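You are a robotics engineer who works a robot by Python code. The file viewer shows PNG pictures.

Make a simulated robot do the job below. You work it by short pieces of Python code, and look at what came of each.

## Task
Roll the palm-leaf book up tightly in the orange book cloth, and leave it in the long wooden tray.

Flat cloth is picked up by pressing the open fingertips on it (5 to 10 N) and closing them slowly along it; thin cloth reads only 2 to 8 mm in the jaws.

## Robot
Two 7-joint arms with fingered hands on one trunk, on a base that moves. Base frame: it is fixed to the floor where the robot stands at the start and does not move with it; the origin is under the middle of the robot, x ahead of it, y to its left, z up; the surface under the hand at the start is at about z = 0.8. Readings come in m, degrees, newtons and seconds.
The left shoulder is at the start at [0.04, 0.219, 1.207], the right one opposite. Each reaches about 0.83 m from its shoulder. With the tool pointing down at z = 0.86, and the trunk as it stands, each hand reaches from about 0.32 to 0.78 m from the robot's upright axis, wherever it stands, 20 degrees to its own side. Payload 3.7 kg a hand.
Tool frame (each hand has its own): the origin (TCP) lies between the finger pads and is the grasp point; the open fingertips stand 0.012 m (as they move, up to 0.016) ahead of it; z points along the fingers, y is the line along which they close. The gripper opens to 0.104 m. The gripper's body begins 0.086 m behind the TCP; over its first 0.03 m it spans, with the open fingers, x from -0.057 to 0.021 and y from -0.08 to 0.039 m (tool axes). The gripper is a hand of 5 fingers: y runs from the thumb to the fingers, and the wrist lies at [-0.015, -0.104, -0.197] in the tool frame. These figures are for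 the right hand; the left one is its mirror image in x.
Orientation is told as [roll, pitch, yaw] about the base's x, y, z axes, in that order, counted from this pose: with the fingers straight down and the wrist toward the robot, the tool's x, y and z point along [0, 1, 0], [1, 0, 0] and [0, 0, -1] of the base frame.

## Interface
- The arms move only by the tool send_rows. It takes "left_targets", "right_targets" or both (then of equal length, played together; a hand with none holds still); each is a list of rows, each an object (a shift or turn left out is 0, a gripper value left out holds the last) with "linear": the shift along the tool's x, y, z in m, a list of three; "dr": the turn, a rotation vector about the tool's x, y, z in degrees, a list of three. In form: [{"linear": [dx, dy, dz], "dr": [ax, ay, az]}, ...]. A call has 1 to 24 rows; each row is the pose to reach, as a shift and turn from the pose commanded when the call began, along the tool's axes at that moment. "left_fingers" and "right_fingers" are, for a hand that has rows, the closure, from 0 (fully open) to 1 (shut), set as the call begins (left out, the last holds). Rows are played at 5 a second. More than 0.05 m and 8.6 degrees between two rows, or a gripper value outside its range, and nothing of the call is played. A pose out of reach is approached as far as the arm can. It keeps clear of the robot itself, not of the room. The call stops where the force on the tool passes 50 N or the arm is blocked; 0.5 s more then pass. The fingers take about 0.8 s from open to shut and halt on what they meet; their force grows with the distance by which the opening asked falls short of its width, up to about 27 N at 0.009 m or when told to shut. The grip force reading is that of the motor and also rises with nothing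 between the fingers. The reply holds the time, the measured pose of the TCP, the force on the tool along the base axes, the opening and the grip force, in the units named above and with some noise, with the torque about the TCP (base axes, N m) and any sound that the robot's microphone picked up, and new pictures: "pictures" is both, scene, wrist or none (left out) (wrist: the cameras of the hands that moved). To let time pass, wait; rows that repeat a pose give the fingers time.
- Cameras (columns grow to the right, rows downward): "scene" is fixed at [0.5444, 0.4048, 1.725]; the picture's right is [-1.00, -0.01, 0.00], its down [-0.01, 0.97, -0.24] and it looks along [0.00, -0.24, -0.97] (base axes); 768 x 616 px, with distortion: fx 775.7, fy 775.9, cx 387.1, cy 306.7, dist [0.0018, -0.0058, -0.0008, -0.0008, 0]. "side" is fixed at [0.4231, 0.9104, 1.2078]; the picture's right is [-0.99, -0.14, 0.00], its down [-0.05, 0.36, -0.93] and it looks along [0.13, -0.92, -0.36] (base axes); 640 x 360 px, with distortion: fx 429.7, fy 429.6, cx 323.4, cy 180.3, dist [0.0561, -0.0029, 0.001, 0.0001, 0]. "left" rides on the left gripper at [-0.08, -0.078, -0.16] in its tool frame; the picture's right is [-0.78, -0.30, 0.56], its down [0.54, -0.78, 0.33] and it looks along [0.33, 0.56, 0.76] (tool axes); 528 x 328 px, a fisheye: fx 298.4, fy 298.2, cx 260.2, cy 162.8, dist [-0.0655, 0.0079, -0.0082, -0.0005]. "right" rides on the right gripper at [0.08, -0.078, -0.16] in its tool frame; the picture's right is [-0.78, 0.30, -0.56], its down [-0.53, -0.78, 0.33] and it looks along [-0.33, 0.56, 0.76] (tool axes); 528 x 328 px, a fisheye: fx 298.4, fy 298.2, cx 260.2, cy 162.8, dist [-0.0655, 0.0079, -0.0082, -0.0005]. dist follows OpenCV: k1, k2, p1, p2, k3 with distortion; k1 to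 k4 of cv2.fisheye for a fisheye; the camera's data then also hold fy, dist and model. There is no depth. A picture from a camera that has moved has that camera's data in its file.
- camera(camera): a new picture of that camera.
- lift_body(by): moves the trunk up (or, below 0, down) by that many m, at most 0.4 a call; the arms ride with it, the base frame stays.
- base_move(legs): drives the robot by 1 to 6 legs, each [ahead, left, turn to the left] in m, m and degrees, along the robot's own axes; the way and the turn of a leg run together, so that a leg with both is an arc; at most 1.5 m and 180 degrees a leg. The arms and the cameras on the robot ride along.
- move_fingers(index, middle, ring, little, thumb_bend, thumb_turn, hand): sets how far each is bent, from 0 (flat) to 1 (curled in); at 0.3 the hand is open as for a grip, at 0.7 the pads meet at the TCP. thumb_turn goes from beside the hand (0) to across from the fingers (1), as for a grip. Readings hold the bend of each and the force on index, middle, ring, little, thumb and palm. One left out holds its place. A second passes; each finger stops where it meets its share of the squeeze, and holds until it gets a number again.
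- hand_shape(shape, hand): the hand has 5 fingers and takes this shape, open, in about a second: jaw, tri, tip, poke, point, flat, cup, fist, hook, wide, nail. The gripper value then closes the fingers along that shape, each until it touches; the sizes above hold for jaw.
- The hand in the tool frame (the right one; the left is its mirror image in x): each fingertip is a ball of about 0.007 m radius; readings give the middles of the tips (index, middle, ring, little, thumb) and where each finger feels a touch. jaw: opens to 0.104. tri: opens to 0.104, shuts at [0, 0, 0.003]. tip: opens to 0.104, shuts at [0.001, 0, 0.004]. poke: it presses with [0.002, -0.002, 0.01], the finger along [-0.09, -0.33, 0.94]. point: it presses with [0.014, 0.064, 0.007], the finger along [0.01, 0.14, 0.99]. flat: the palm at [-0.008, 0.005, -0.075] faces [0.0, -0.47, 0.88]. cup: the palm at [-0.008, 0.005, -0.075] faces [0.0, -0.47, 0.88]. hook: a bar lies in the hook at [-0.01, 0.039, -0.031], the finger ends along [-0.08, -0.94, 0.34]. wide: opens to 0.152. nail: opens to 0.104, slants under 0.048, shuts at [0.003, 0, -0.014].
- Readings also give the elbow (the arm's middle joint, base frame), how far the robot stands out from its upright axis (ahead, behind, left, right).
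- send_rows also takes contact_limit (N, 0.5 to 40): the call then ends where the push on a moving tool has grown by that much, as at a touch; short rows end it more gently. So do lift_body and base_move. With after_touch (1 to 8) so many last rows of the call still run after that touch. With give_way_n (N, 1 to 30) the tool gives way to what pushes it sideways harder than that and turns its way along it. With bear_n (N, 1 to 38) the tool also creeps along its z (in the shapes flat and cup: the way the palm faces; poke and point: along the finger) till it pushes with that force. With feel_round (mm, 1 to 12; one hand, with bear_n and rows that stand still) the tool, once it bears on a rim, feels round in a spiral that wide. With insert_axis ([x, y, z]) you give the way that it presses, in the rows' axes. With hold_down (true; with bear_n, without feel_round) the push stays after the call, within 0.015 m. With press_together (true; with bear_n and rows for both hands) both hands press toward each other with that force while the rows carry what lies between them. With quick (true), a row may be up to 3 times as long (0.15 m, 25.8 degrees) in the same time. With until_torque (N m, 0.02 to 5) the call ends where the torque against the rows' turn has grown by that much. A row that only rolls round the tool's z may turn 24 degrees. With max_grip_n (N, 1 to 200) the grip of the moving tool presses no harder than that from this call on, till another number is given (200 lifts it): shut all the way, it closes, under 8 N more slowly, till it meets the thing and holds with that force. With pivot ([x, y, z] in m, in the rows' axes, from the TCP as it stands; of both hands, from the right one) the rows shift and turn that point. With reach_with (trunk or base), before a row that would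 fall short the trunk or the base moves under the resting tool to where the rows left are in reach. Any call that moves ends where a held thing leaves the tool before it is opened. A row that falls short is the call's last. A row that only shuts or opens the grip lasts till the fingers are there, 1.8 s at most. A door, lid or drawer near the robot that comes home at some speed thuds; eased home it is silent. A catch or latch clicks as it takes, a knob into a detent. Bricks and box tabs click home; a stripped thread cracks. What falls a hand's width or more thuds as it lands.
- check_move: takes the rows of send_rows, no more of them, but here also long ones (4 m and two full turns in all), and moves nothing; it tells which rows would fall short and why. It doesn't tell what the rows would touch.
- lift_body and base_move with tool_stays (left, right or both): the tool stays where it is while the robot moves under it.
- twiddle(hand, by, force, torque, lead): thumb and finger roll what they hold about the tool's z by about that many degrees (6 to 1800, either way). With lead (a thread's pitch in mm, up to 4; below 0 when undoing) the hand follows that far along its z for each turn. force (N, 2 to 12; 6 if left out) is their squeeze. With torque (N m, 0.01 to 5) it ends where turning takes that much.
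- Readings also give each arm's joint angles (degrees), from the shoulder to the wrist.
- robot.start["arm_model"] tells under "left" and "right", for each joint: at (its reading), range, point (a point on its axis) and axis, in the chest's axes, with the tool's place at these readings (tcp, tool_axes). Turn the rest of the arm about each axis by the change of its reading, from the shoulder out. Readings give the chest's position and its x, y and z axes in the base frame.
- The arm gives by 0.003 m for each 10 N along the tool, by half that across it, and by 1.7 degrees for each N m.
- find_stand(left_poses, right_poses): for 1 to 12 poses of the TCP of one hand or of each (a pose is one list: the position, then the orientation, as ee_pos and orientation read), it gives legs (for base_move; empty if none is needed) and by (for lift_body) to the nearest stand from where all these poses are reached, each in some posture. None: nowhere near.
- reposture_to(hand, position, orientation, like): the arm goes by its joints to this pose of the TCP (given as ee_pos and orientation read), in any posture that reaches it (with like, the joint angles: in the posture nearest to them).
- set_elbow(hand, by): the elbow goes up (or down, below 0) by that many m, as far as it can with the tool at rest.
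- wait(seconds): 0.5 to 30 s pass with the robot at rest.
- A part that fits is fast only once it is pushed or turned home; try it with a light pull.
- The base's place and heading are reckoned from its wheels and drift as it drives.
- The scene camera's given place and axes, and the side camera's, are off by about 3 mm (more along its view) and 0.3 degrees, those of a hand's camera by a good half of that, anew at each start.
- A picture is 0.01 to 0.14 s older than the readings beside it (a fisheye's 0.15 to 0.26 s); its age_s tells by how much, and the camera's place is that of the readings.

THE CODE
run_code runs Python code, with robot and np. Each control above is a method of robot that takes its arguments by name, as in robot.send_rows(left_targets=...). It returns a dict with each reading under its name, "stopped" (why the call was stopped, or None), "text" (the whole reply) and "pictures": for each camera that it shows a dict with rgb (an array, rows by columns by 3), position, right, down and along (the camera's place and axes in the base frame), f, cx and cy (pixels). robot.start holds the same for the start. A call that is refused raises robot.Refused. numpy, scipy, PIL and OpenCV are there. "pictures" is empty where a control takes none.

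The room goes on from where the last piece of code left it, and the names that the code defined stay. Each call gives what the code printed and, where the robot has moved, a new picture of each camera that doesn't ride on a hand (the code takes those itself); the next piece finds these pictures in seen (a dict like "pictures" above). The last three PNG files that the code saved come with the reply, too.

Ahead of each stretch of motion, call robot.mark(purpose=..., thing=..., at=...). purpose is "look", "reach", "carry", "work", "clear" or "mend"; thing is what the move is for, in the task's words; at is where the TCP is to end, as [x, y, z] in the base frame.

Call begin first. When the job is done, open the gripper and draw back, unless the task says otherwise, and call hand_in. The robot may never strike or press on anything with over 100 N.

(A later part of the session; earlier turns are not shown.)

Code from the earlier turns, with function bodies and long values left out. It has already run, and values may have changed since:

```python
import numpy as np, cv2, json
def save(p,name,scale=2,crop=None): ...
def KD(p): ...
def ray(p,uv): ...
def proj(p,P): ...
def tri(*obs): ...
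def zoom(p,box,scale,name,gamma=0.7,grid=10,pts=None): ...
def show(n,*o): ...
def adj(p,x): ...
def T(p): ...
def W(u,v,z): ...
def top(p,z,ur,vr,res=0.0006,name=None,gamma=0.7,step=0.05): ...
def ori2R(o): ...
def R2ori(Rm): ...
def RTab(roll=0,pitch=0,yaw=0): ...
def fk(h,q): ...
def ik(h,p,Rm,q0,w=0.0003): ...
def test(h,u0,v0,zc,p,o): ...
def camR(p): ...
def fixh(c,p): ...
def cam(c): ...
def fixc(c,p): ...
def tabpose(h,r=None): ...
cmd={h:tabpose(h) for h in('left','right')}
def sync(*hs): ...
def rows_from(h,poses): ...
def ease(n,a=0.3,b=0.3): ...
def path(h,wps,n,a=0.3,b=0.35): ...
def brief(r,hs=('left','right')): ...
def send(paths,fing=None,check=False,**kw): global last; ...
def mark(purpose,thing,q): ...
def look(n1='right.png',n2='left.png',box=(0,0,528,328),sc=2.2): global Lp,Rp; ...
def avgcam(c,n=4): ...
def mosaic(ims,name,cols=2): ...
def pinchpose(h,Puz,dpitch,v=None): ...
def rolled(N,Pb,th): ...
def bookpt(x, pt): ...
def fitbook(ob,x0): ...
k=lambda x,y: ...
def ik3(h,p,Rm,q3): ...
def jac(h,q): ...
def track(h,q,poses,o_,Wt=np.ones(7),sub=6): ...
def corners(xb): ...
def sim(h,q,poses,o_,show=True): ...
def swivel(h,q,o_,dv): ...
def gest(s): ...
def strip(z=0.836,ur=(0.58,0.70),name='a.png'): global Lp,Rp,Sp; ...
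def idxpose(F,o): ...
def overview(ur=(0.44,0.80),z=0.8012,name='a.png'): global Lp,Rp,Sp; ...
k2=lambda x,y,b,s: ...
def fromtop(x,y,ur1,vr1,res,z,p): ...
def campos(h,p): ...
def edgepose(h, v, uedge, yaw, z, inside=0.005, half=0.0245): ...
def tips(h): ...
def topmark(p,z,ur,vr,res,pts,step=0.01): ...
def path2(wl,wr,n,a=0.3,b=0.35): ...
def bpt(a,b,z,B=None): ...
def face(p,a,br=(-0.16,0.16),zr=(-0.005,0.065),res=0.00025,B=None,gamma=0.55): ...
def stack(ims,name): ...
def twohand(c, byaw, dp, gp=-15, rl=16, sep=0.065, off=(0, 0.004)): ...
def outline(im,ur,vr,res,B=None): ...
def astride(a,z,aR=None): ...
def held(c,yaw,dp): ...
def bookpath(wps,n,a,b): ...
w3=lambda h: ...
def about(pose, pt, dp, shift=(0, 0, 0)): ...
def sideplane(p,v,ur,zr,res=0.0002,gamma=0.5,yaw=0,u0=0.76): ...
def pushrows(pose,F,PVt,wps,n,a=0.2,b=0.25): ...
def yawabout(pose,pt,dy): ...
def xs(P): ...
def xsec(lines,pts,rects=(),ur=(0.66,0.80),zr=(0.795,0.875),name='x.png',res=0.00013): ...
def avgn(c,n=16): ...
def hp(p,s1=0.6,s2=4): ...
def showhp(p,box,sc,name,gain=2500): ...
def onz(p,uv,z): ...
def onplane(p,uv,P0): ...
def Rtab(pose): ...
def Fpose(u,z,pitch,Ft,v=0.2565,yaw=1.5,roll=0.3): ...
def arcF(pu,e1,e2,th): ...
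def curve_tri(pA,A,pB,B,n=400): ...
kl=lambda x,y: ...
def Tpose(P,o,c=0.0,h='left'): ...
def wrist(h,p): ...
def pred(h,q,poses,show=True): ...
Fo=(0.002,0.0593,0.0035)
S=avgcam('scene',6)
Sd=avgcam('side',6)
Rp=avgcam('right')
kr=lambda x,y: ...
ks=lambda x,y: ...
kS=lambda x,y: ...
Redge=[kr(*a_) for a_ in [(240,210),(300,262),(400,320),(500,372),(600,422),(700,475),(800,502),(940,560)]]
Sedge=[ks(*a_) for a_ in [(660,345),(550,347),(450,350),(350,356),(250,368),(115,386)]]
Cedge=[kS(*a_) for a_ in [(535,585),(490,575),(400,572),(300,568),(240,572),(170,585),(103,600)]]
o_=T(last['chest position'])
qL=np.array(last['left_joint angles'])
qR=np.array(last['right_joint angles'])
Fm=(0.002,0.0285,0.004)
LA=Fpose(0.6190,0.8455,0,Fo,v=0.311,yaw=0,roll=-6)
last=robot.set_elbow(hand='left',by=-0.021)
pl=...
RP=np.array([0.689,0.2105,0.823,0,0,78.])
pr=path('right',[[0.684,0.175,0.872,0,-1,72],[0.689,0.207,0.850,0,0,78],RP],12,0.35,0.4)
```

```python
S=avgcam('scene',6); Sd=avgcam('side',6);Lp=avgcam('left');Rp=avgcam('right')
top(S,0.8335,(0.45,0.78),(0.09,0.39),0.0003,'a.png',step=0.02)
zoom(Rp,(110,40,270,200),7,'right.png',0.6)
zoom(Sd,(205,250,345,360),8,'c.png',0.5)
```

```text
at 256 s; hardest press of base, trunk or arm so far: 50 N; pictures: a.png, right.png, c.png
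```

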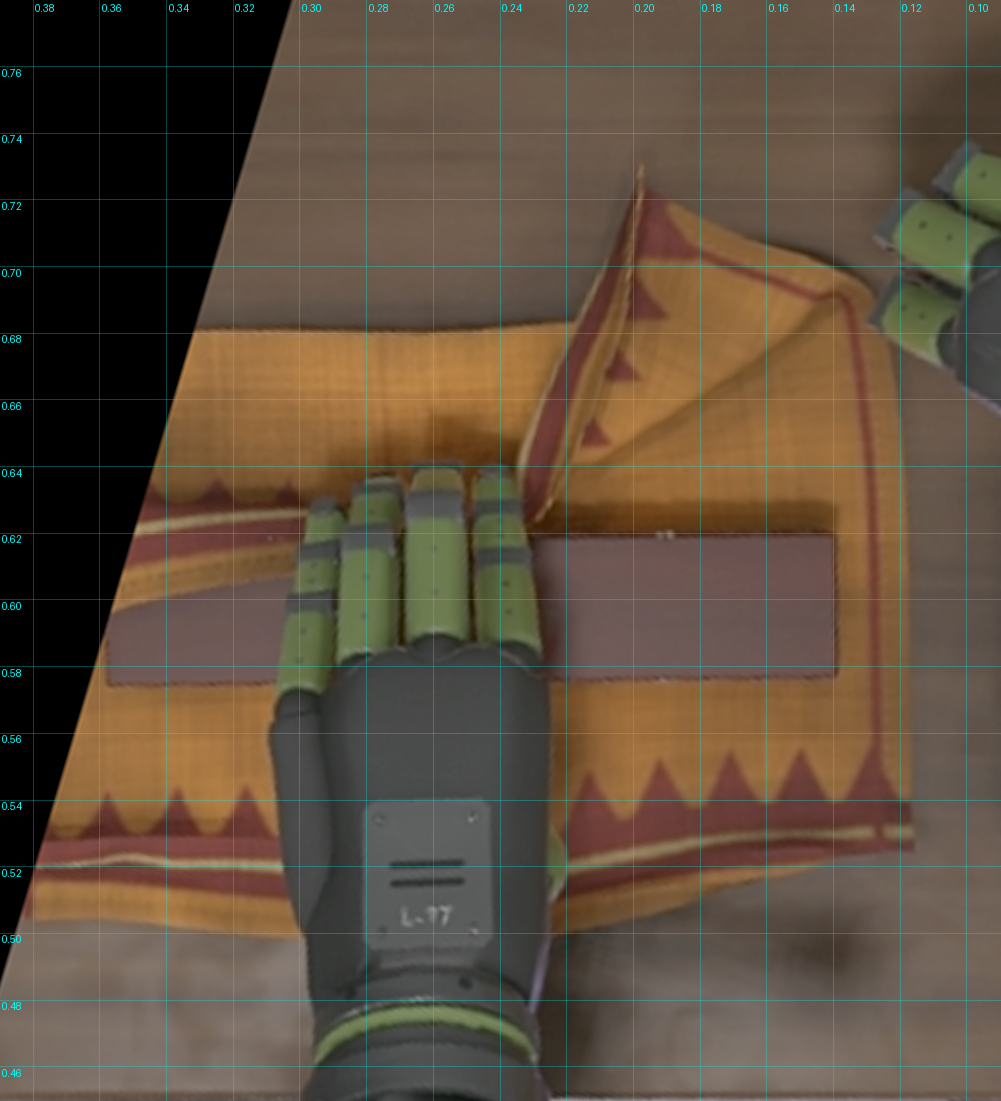

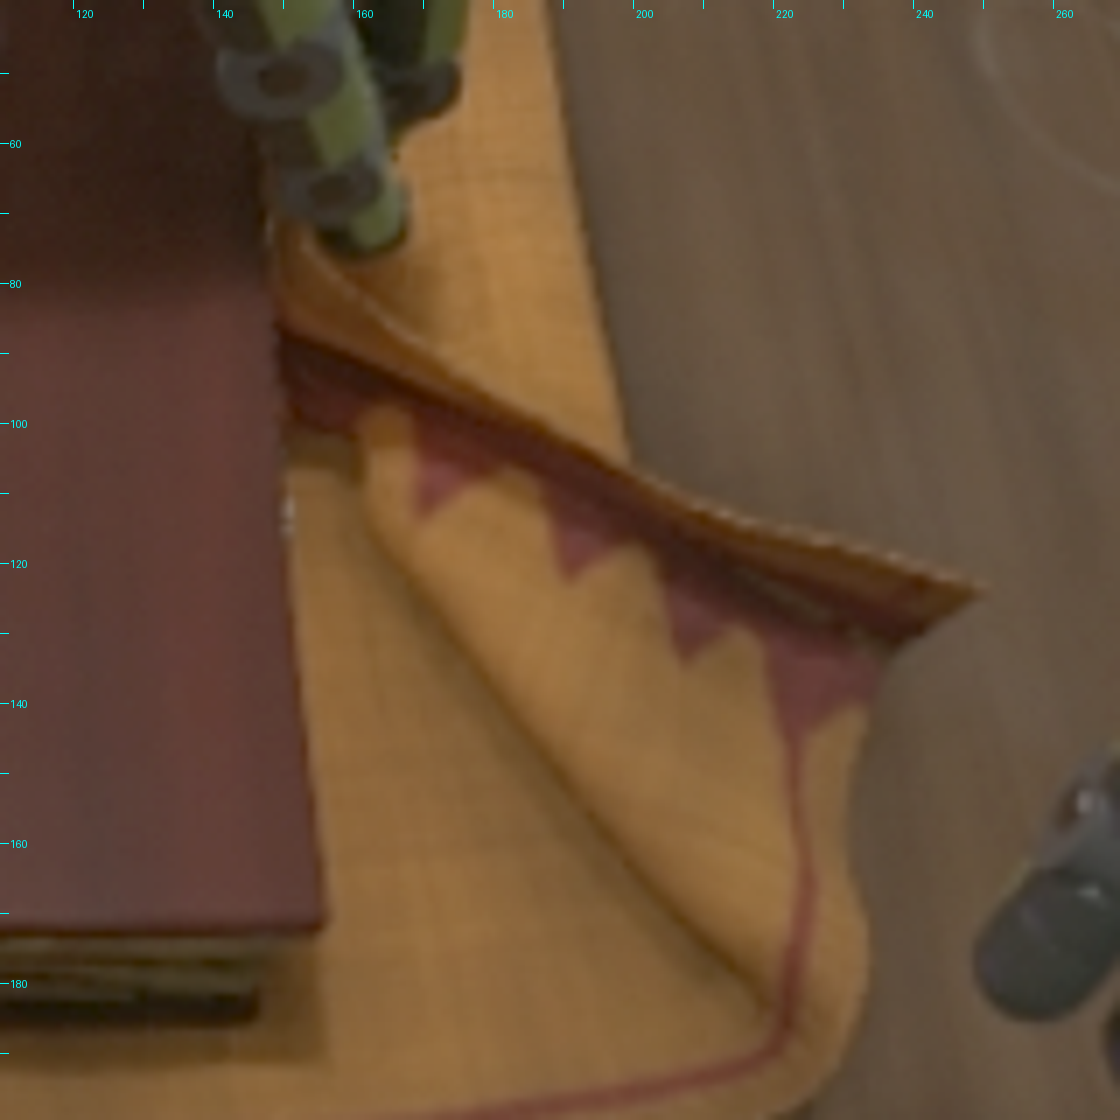

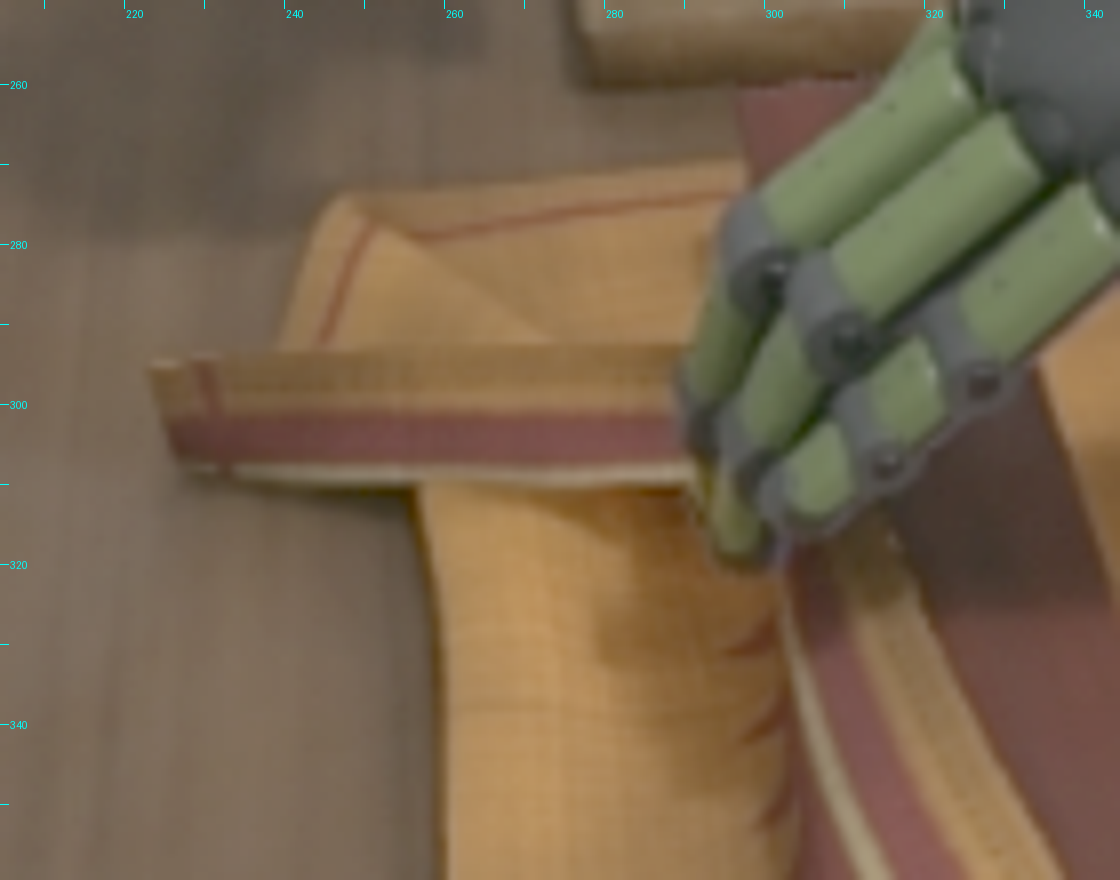

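```python
LA=Fpose(0.6150,0.8455,0,Fo,v=0.314,yaw=0,roll=-6)
pl=path('left',[Fpose(0.632,0.847,-9,Fo,v=0.2555,yaw=1.5,roll=0),Fpose(0.628,0.857,-3,Fo,v=0.285,yaw=0.7,roll=-3),Fpose(0.619,0.854,0,Fo,v=0.311,yaw=0,roll=-6),LA],12,0.25,0.4)
RP=np.array([0.686,0.2075,0.8225,0,0,78.])
pr=path('right',[[0.682,0.172,0.872,0,-1,72],[0.686,0.2045,0.850,0,0,78],RP],12,0.35,0.4)
mark('mend','hem of the orange book cloth',RP)
r=send({'left':pl,'right':pr},{'right':0.74})
print(tips('left'),tips('right'))
zoom(cam('side'),(180,220,420,360),5,'c.png',0.5)
look()
```

```text
t 259.1 stopped None
left pose [ 0.5542  0.313   0.8458 -6.2    -0.3     0.2   ] F [ 0.2 -0.8  2.7] w 0.099 gf 0.1 ff [0.0, 0.1, 0.0, 0.0, 0.1, 0.0] 
   q [7.6, 20.2, -18.3, 120.7, 11.4, -83.9, 29.5] elbow [0.215 0.471 0.914]
right pose [ 0.6855  0.2082  0.8243  0.1     0.1    78.3   ] F [ 0.6 -0.2  0.8] w 0.0247 gf 0.0 ff [0.0, 0.0, 0.0, 0.0, 0.0, 0.0] 
   q [59.1, -0.9, -56.8, 41.5, 74.3, -61.0, -52.8] elbow [ 0.425 -0.049  1.053]
["left joints allow a turn about the tool's z of: [230.0, -70.0]", "right joints allow a turn about the tool's z of: [120.0, -10.0]", 'hardest press of base, trunk or arm so far: 50 N', 'stops so far: 1']
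[[0.6131 0.307  0.8435]
 [0.6145 0.3236 0.8418]
 [0.6138 0.3405 0.843 ]
 [0.6101 0.3581 0.8604]
 [0.4938 0.3113 0.8436]] [[0.6839 0.2304 0.8194]
 [0.6999 0.2271 0.8203]
 [0.7172 0.2229 0.8243]
 [0.7317 0.2228 0.8364]
 [0.6808 0.1878 0.8213]]
at 259 s; hardest press of base, trunk or arm so far: 50 N; pictures: scene, side, c.png, right.png, left.png
```

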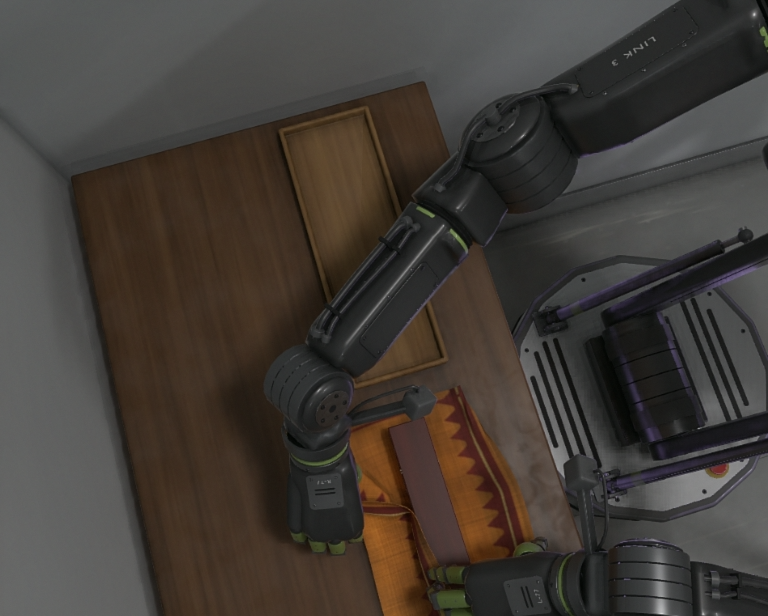

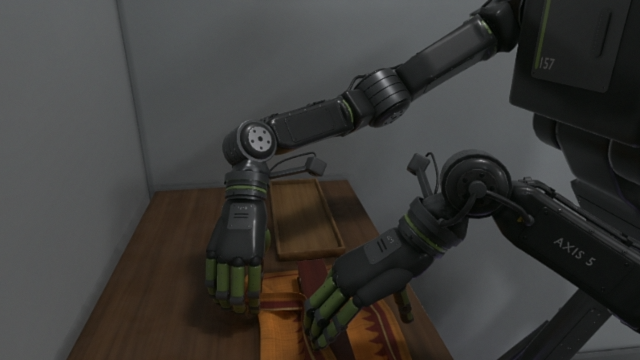

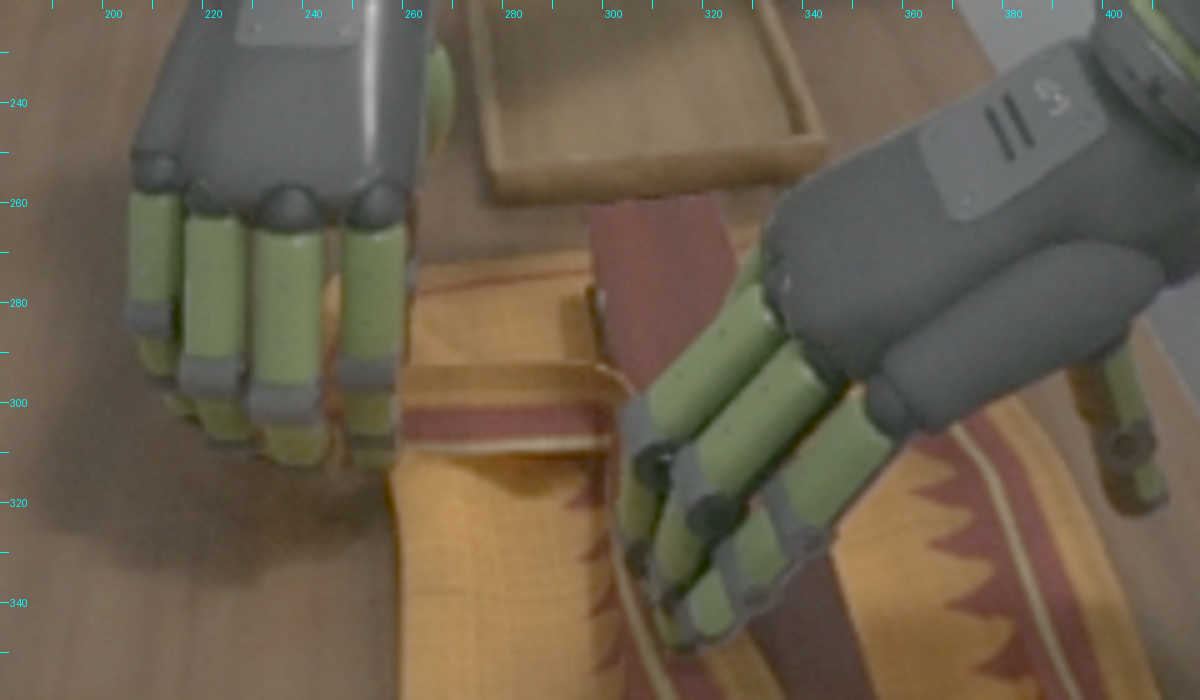

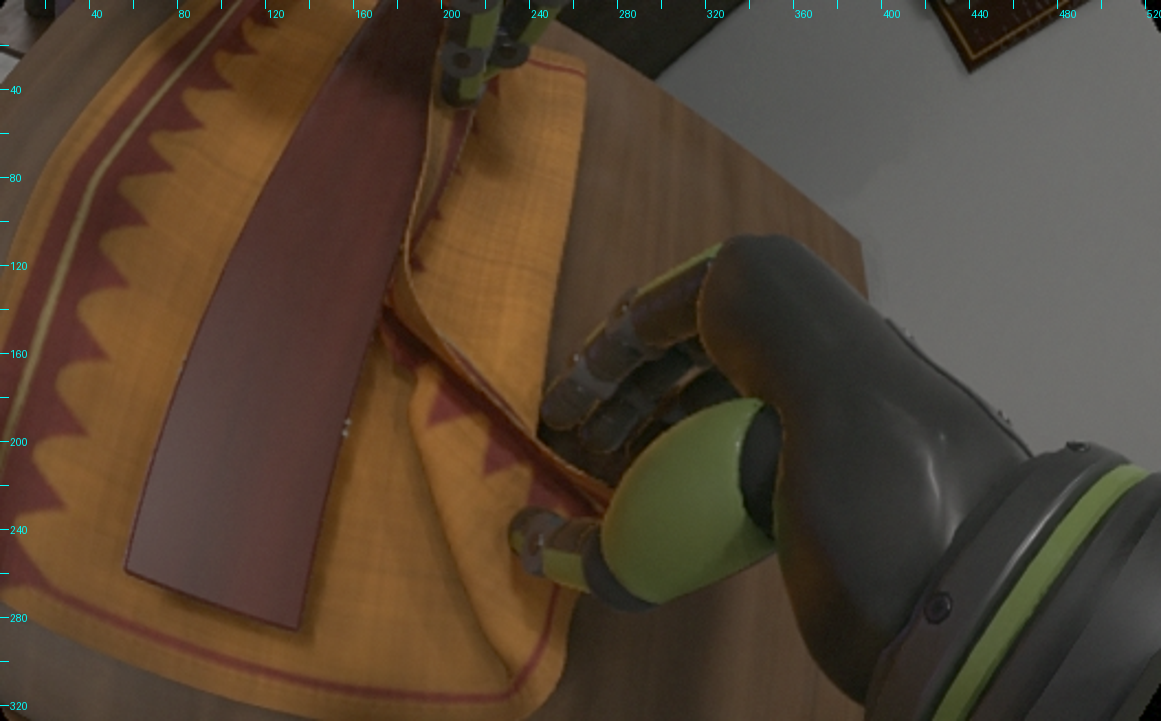

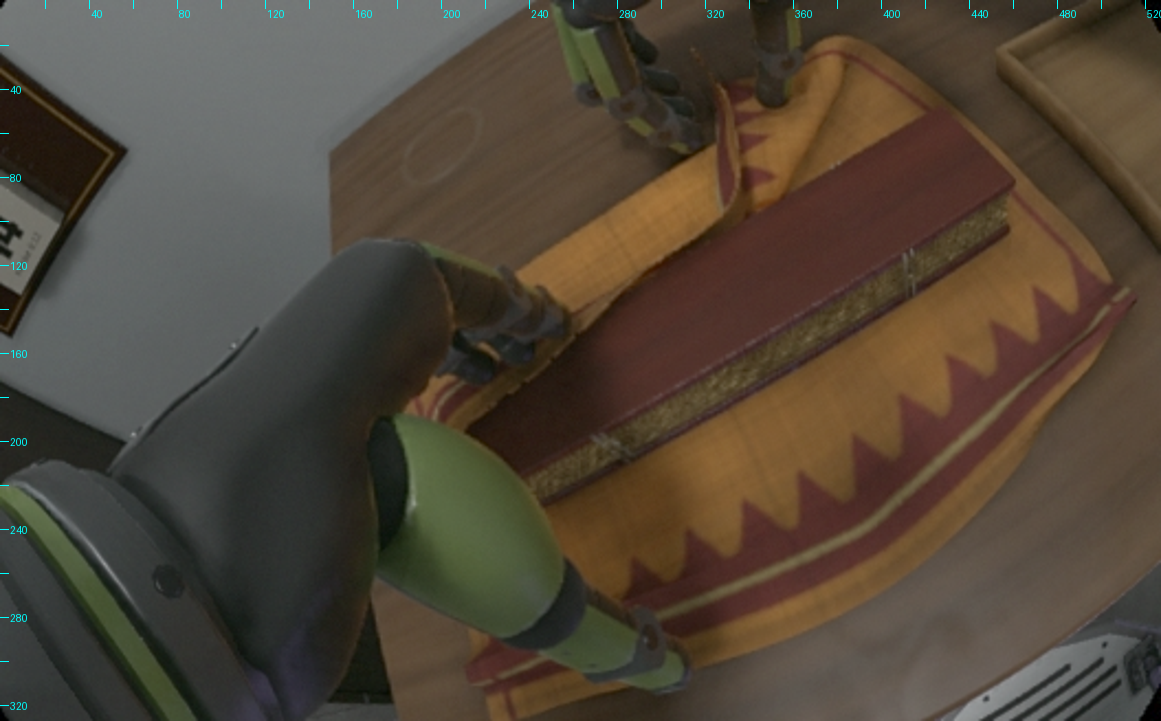

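```python
P_=cmd['right']+[0,0,-0.001,0,0,0]
r=send({'right':np.array([P_]*3)},{'right':1.0},max_grip_n=8)
print(tips('right'))
look()
```

```text
t 260.6 stopped None
right pose [ 0.685   0.2076  0.8215 -0.      0.1    78.3   ] F [-0.5 -0.2  0.5] w 0.0 gf 5.0 ff [0.0, 0.1, 0.0, 0.1, 0.1, 0.0] 
   q [59.0, -0.7, -56.8, 41.8, 74.3, -61.0, -52.7] elbow [ 0.426 -0.052  1.055]
["right joints allow a turn about the tool's z of: [120.0, -10.0]", 'hardest press of base, trunk or arm so far: 50 N', 'stops so far: 1']
[[0.6808 0.2136 0.8163]
 [0.6962 0.2063 0.8167]
 [0.7134 0.2066 0.821 ]
 [0.7261 0.2016 0.8338]
 [0.6836 0.1992 0.8167]]
at 261 s; hardest press of base, trunk or arm so far: 50 N; pictures: scene, side, right.png, left.png
```

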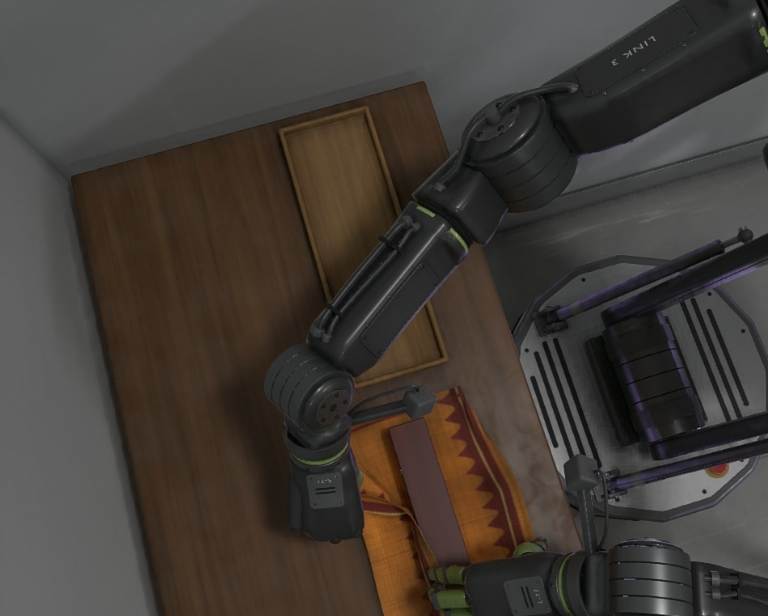

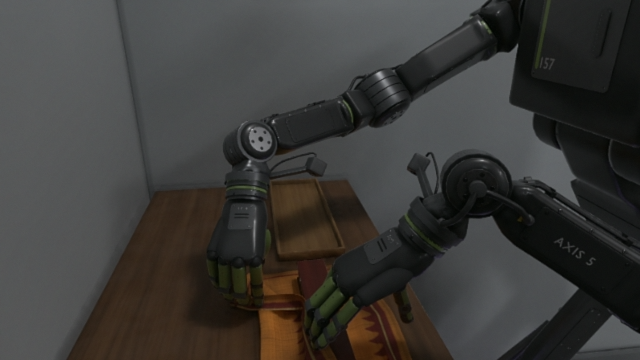

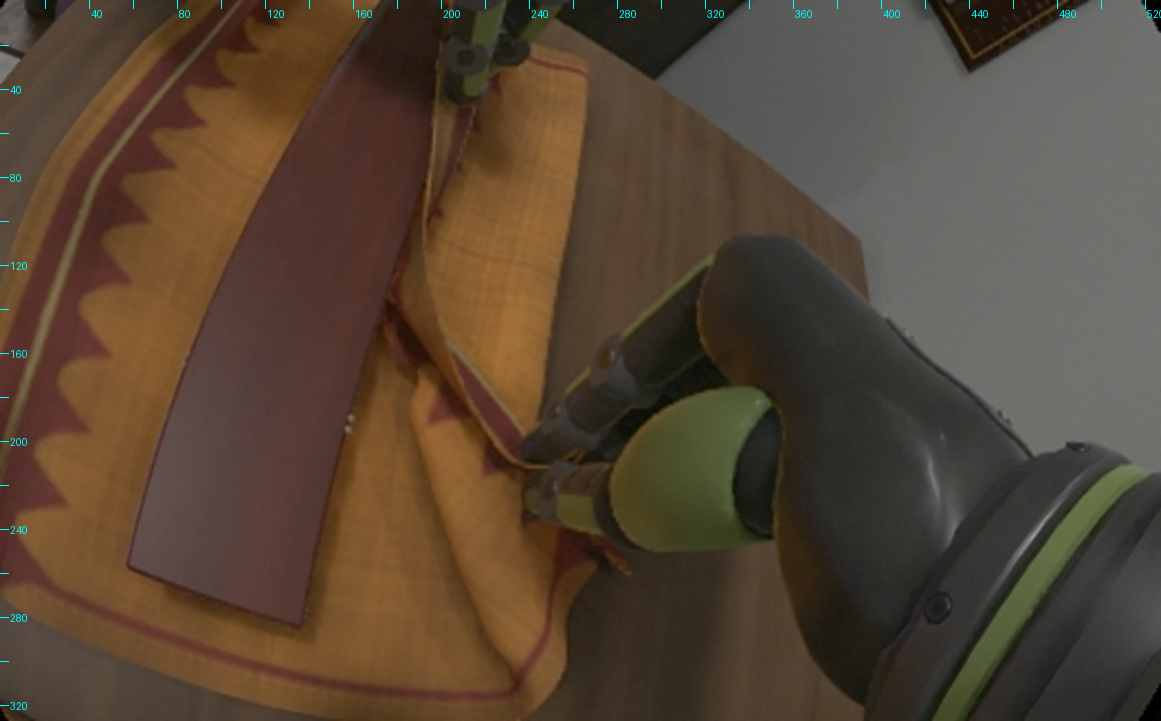

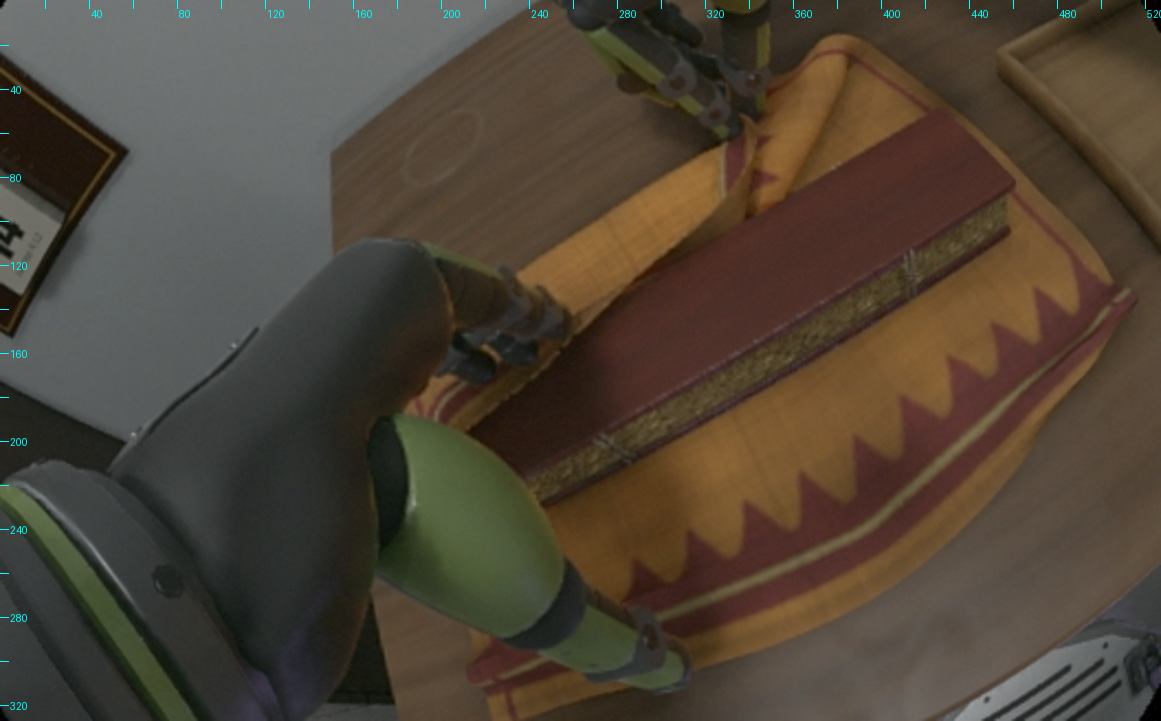

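```python
pr=path('right',[[0.680,0.203,0.850,1,0,70],[0.660,0.191,0.878,3,-1,50],[0.631,0.180,0.879,6,-3,26],[0.613,0.176,0.866,7,-6,13]],14,0.3,0.35)
pred('right',np.array(last['right_joint angles']),pr[[4,8,13]])
mark('mend','corner of the orange book cloth',pr[-1])
r=send({'right':pr},max_grip_n=10)
zoom(cam('side'),(180,220,420,360),5,'c.png',0.5)
look()
```

```text
r [ 0.673  0.198  0.866  1.782 -0.252 62.279] q [ 57.   8. -59.  64.  63. -61. -20.] el [ 0.423 -0.099  1.046] wr [0.643 0.096 1.062] cam [0.57  0.163 1.028]
r [ 0.64   0.183  0.879  5.253 -2.258 32.685] q [ 48.  15. -58.  89.  36. -66.  26.] el [ 0.392 -0.137  1.012] wr [0.563 0.095 1.069] cam [0.533 0.192 1.042]
r [ 0.613  0.176  0.866  7.    -6.    13.   ] q [ 39.  15. -57. 100.  14. -74.  51.] el [ 0.357 -0.135  0.975] wr [0.501 0.11  1.048] cam [0.507 0.213 1.025]
t 264.4 stopped None
right pose [ 0.6115  0.176   0.8667  7.1    -6.     13.    ] F [ 1.  -0.5  0.5] w 0.0 gf 10.0 ff [0.0, 0.0, 0.0, 0.0, 0.1, 0.0] 
   q [40.9, 15.8, -59.7, 100.3, 15.0, -73.5, 52.9] elbow [ 0.361 -0.14   0.982]
["right joints allow a turn about the tool's z of: [70.0, -160.0]", 'hardest press of base, trunk or arm so far: 50 N', 'stops so far: 1']
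at 265 s; hardest press of base, trunk or arm so far: 50 N; pictures: scene, side, c.png, right.png, left.png
```

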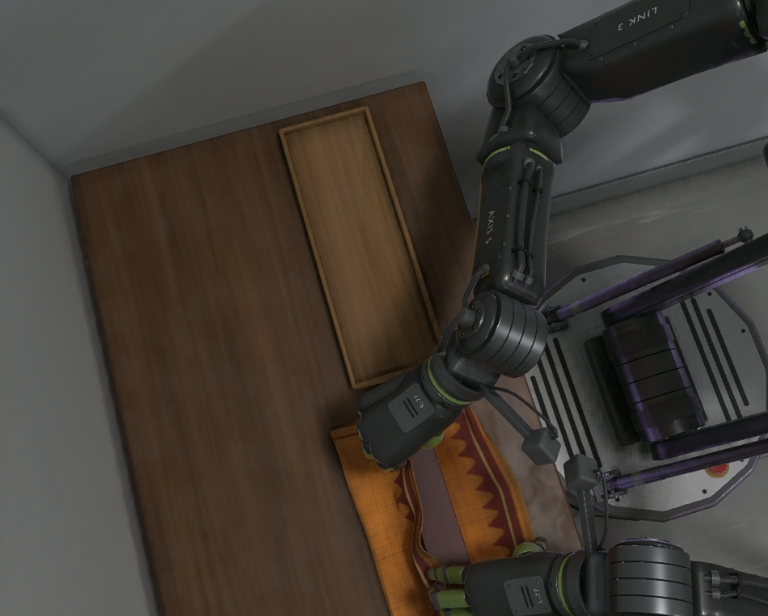

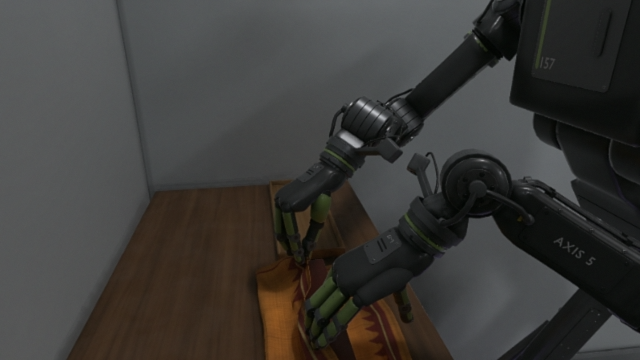

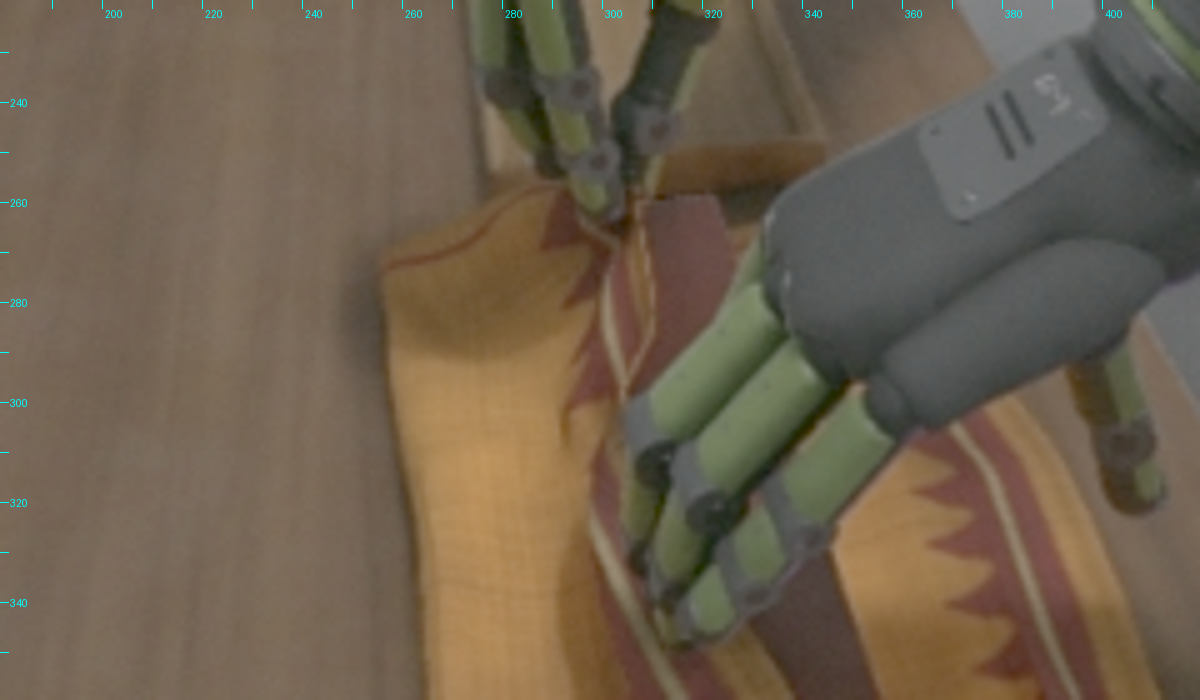

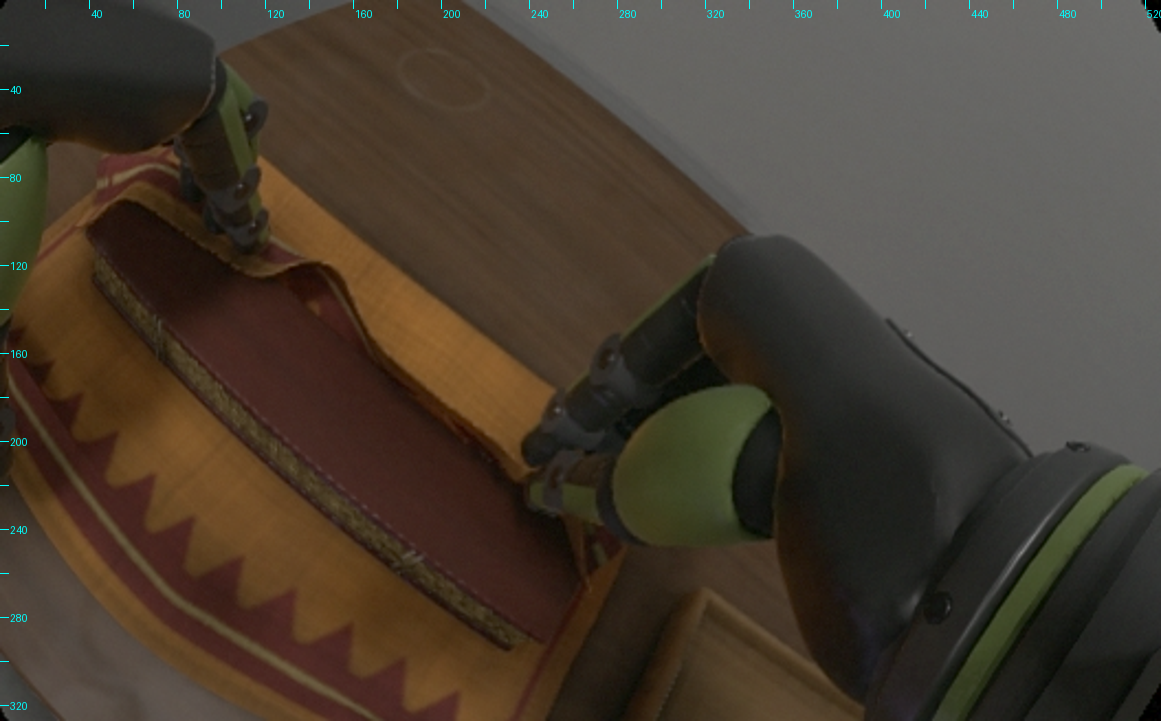

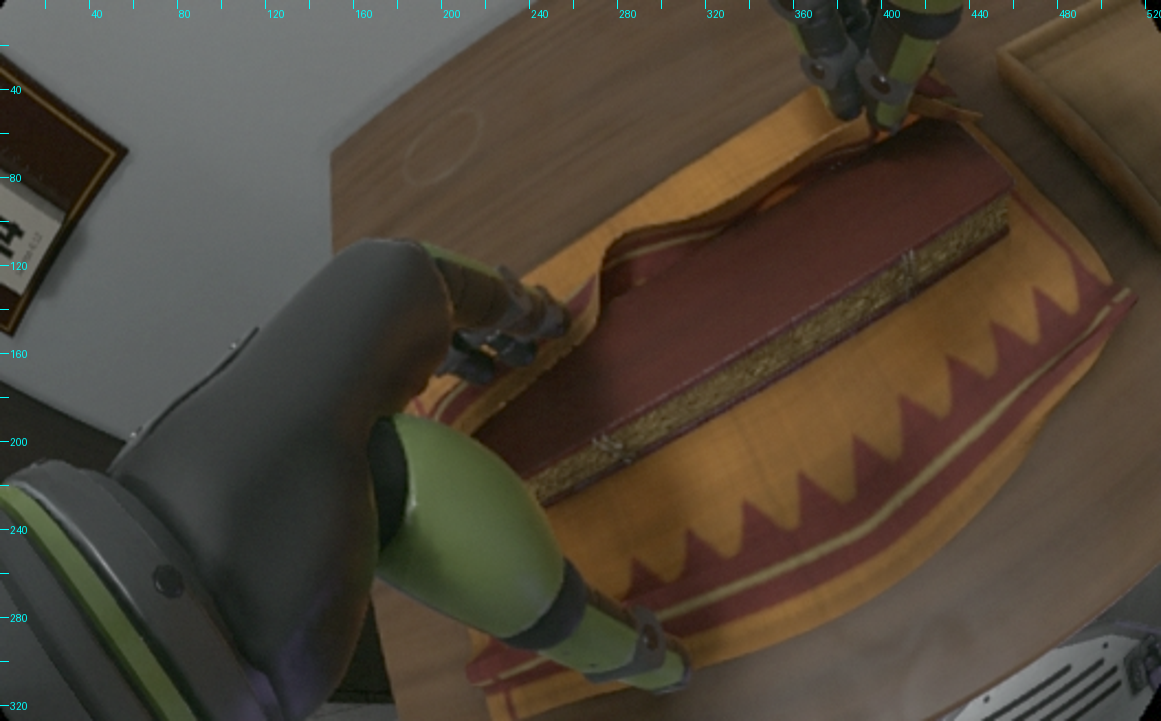

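```python
sync('left');print(tabpose('left'),T(last['left_contact_force']))
pl=path('left',[cmd['left']+[-0.021,0,-0.0003,0,0,0]],8,0.3,0.35)
pr=path('right',[[0.602,0.170,0.862,7,-9,10],[0.5915,0.167,0.851,7,-12,8]],8,0.3,0.35)
mark('work','orange book cloth over the palm-leaf book',pr[-1])
r=send({'left':pl,'right':pr})
print(tips('left'),tips('right'))
zoom(cam('side'),(180,220,420,360),5,'c.png',0.5)
look()
```

```text
[ 0.5542  0.3129  0.8463 -6.2    -0.3     0.2   ] [0.9735 0.427  2.4   ]
t 266.5 stopped None
left pose [ 0.5349  0.312   0.8471 -6.2    -0.3     0.2   ] F [2.2 0.6 3.8] w 0.0983 gf 0.0 ff [0.1, 1.0, 0.1, 0.0, 0.1, 0.0] 
   q [4.4, 20.8, -18.2, 124.4, 10.4, -84.3, 30.3] elbow [0.197 0.479 0.914]
right pose [  0.5915   0.1661   0.8524   7.1    -11.8      8.2   ] F [0.3 0.1 0.3] w 0.0 gf 9.7 ff [0.1, 0.0, 0.1, 0.0, 0.1, 0.0] 
   q [33.9, 18.0, -61.5, 106.4, 1.5, -72.9, 60.6] elbow [ 0.33  -0.15   0.963]
["left joints allow a turn about the tool's z of: [230.0, -70.0]", "right joints allow a turn about the tool's z of: [70.0, -230.0]", 'hardest press of base, trunk or arm so far: 50 N', 'stops so far: 1']
[[0.5938 0.306  0.8448]
 [0.5925 0.3229 0.843 ]
 [0.5945 0.3394 0.8443]
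 [0.5907 0.3571 0.8617]
 [0.4745 0.3103 0.8449]] [[0.5958 0.1735 0.8489]
 [0.5952 0.156  0.8466]
 [0.5959 0.1388 0.8494]
 [0.5985 0.1241 0.8598]
 [0.5877 0.1651 0.847 ]]
at 267 s; hardest press of base, trunk or arm so far: 50 N; pictures: scene, side, c.png, right.png, left.png
```

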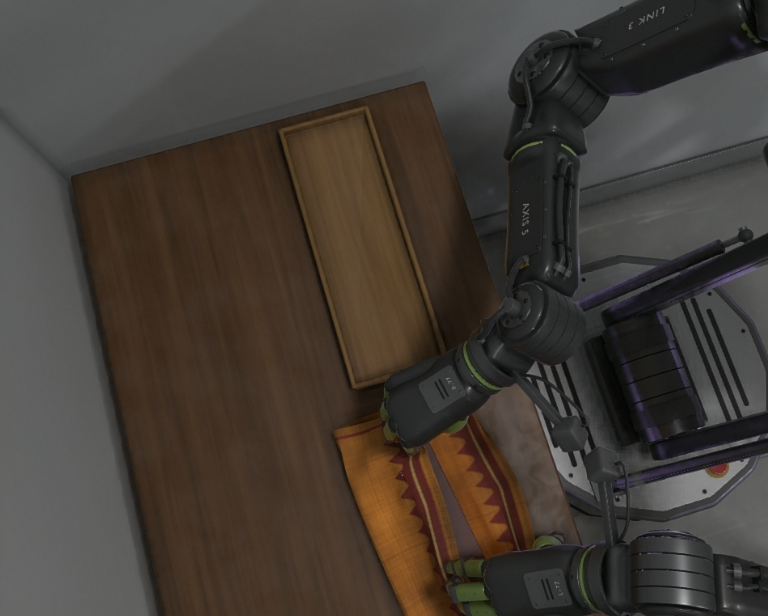

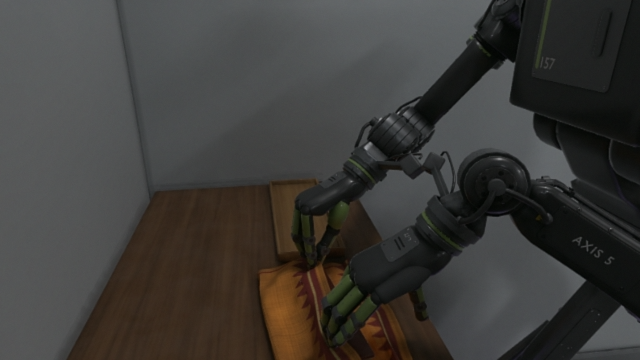

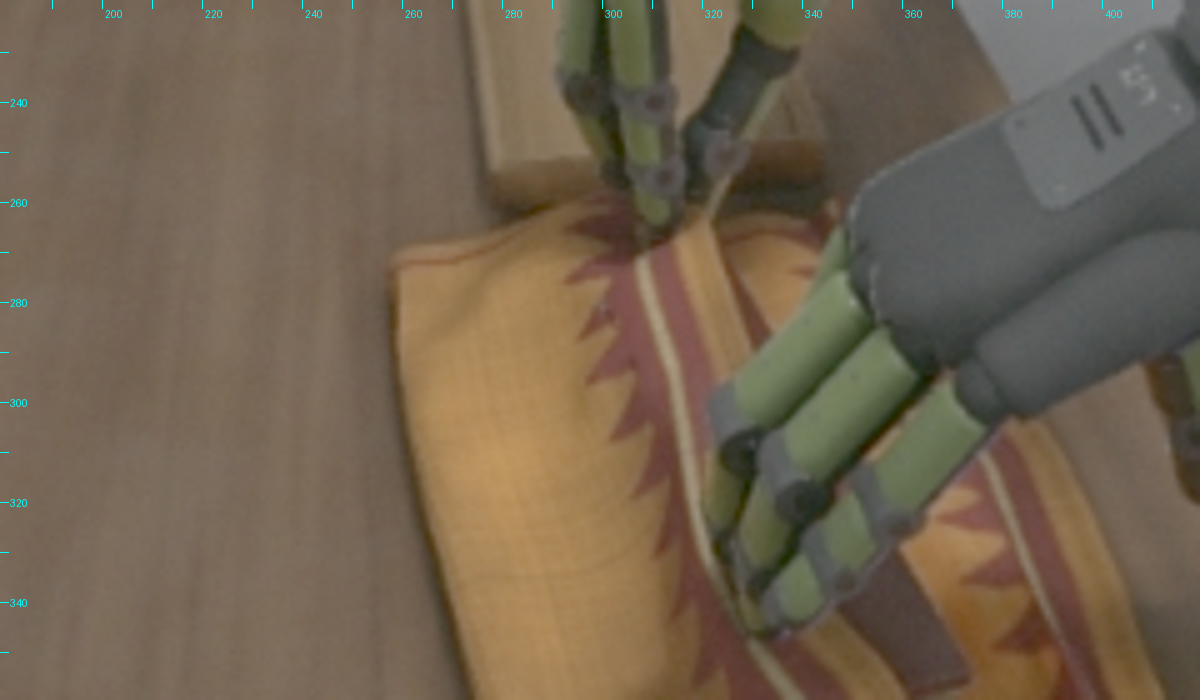

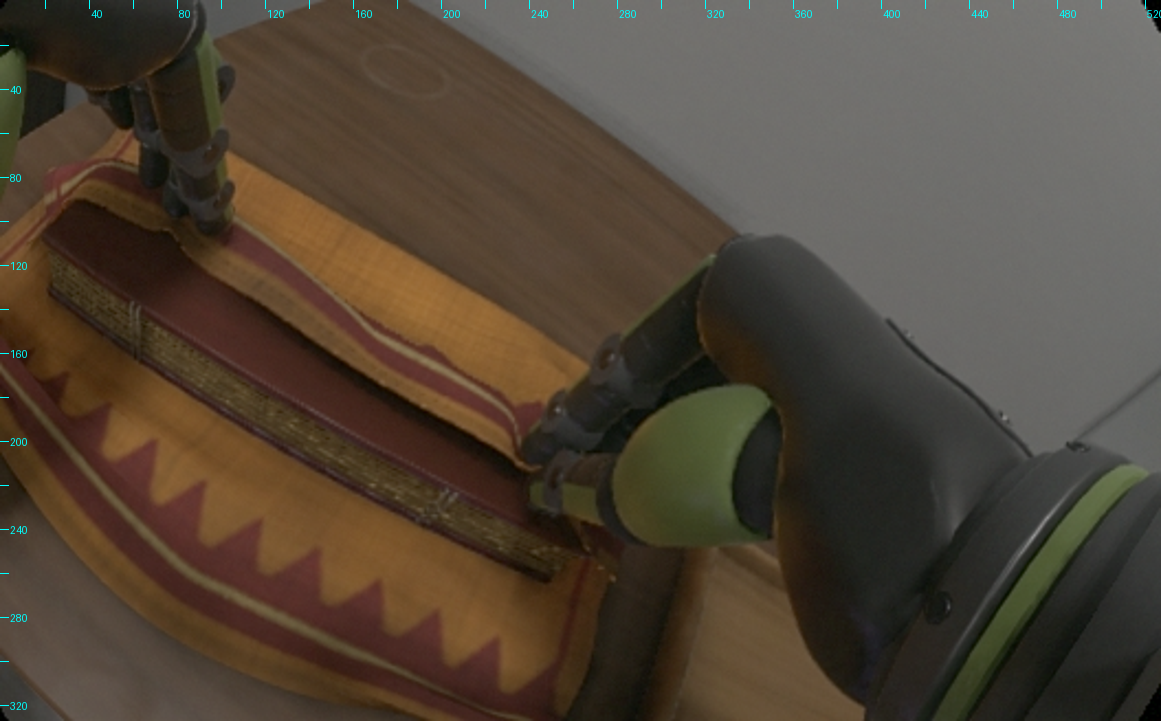

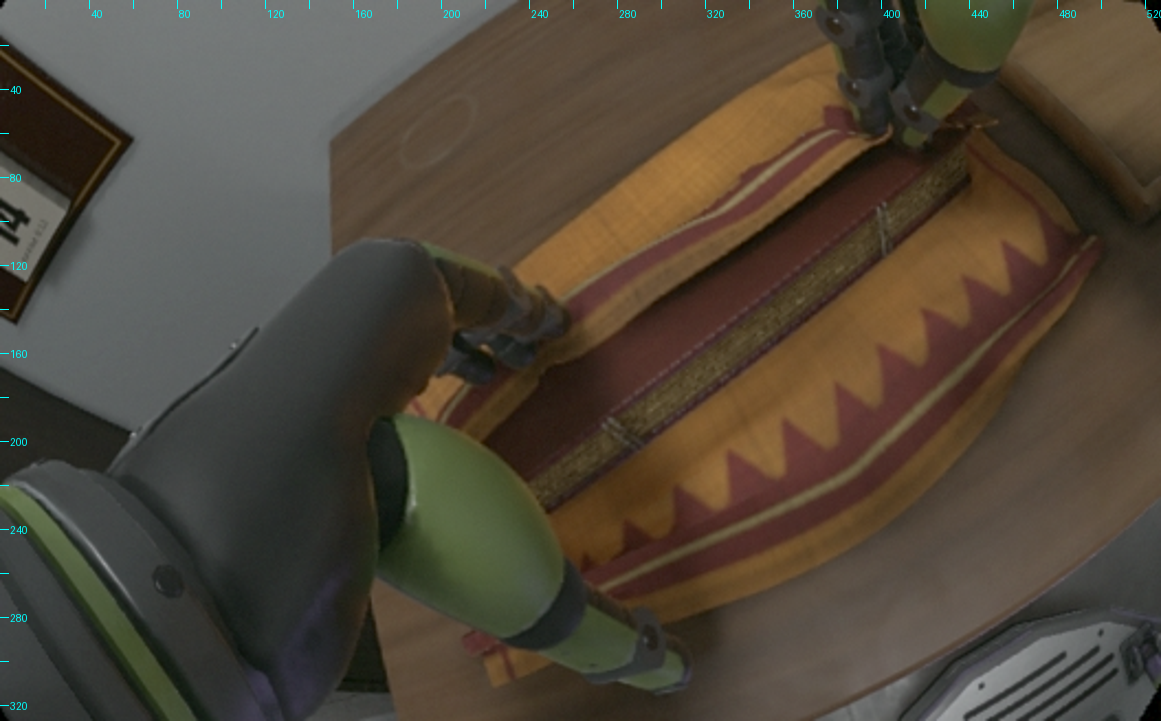

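```python
S=avgcam('scene',6); Sd=avgcam('side',6);Lp=avgcam('left');Rp=avgcam('right')
ur,vr=(0.46,0.70),(0.09,0.43)
stack([top(p,0.8335,ur,vr,0.00036,None,step=0.02,gamma=0.6) for p in (S,)],'a.png')
stack([top(p,0.8335,(0.52,0.66),vr,0.0003,None,step=0.02,gamma=0.6) for p in (Lp,Rp)],'b.png')
```

```text
at 267 s; hardest press of base, trunk or arm so far: 50 N; pictures: a.png, b.png
```

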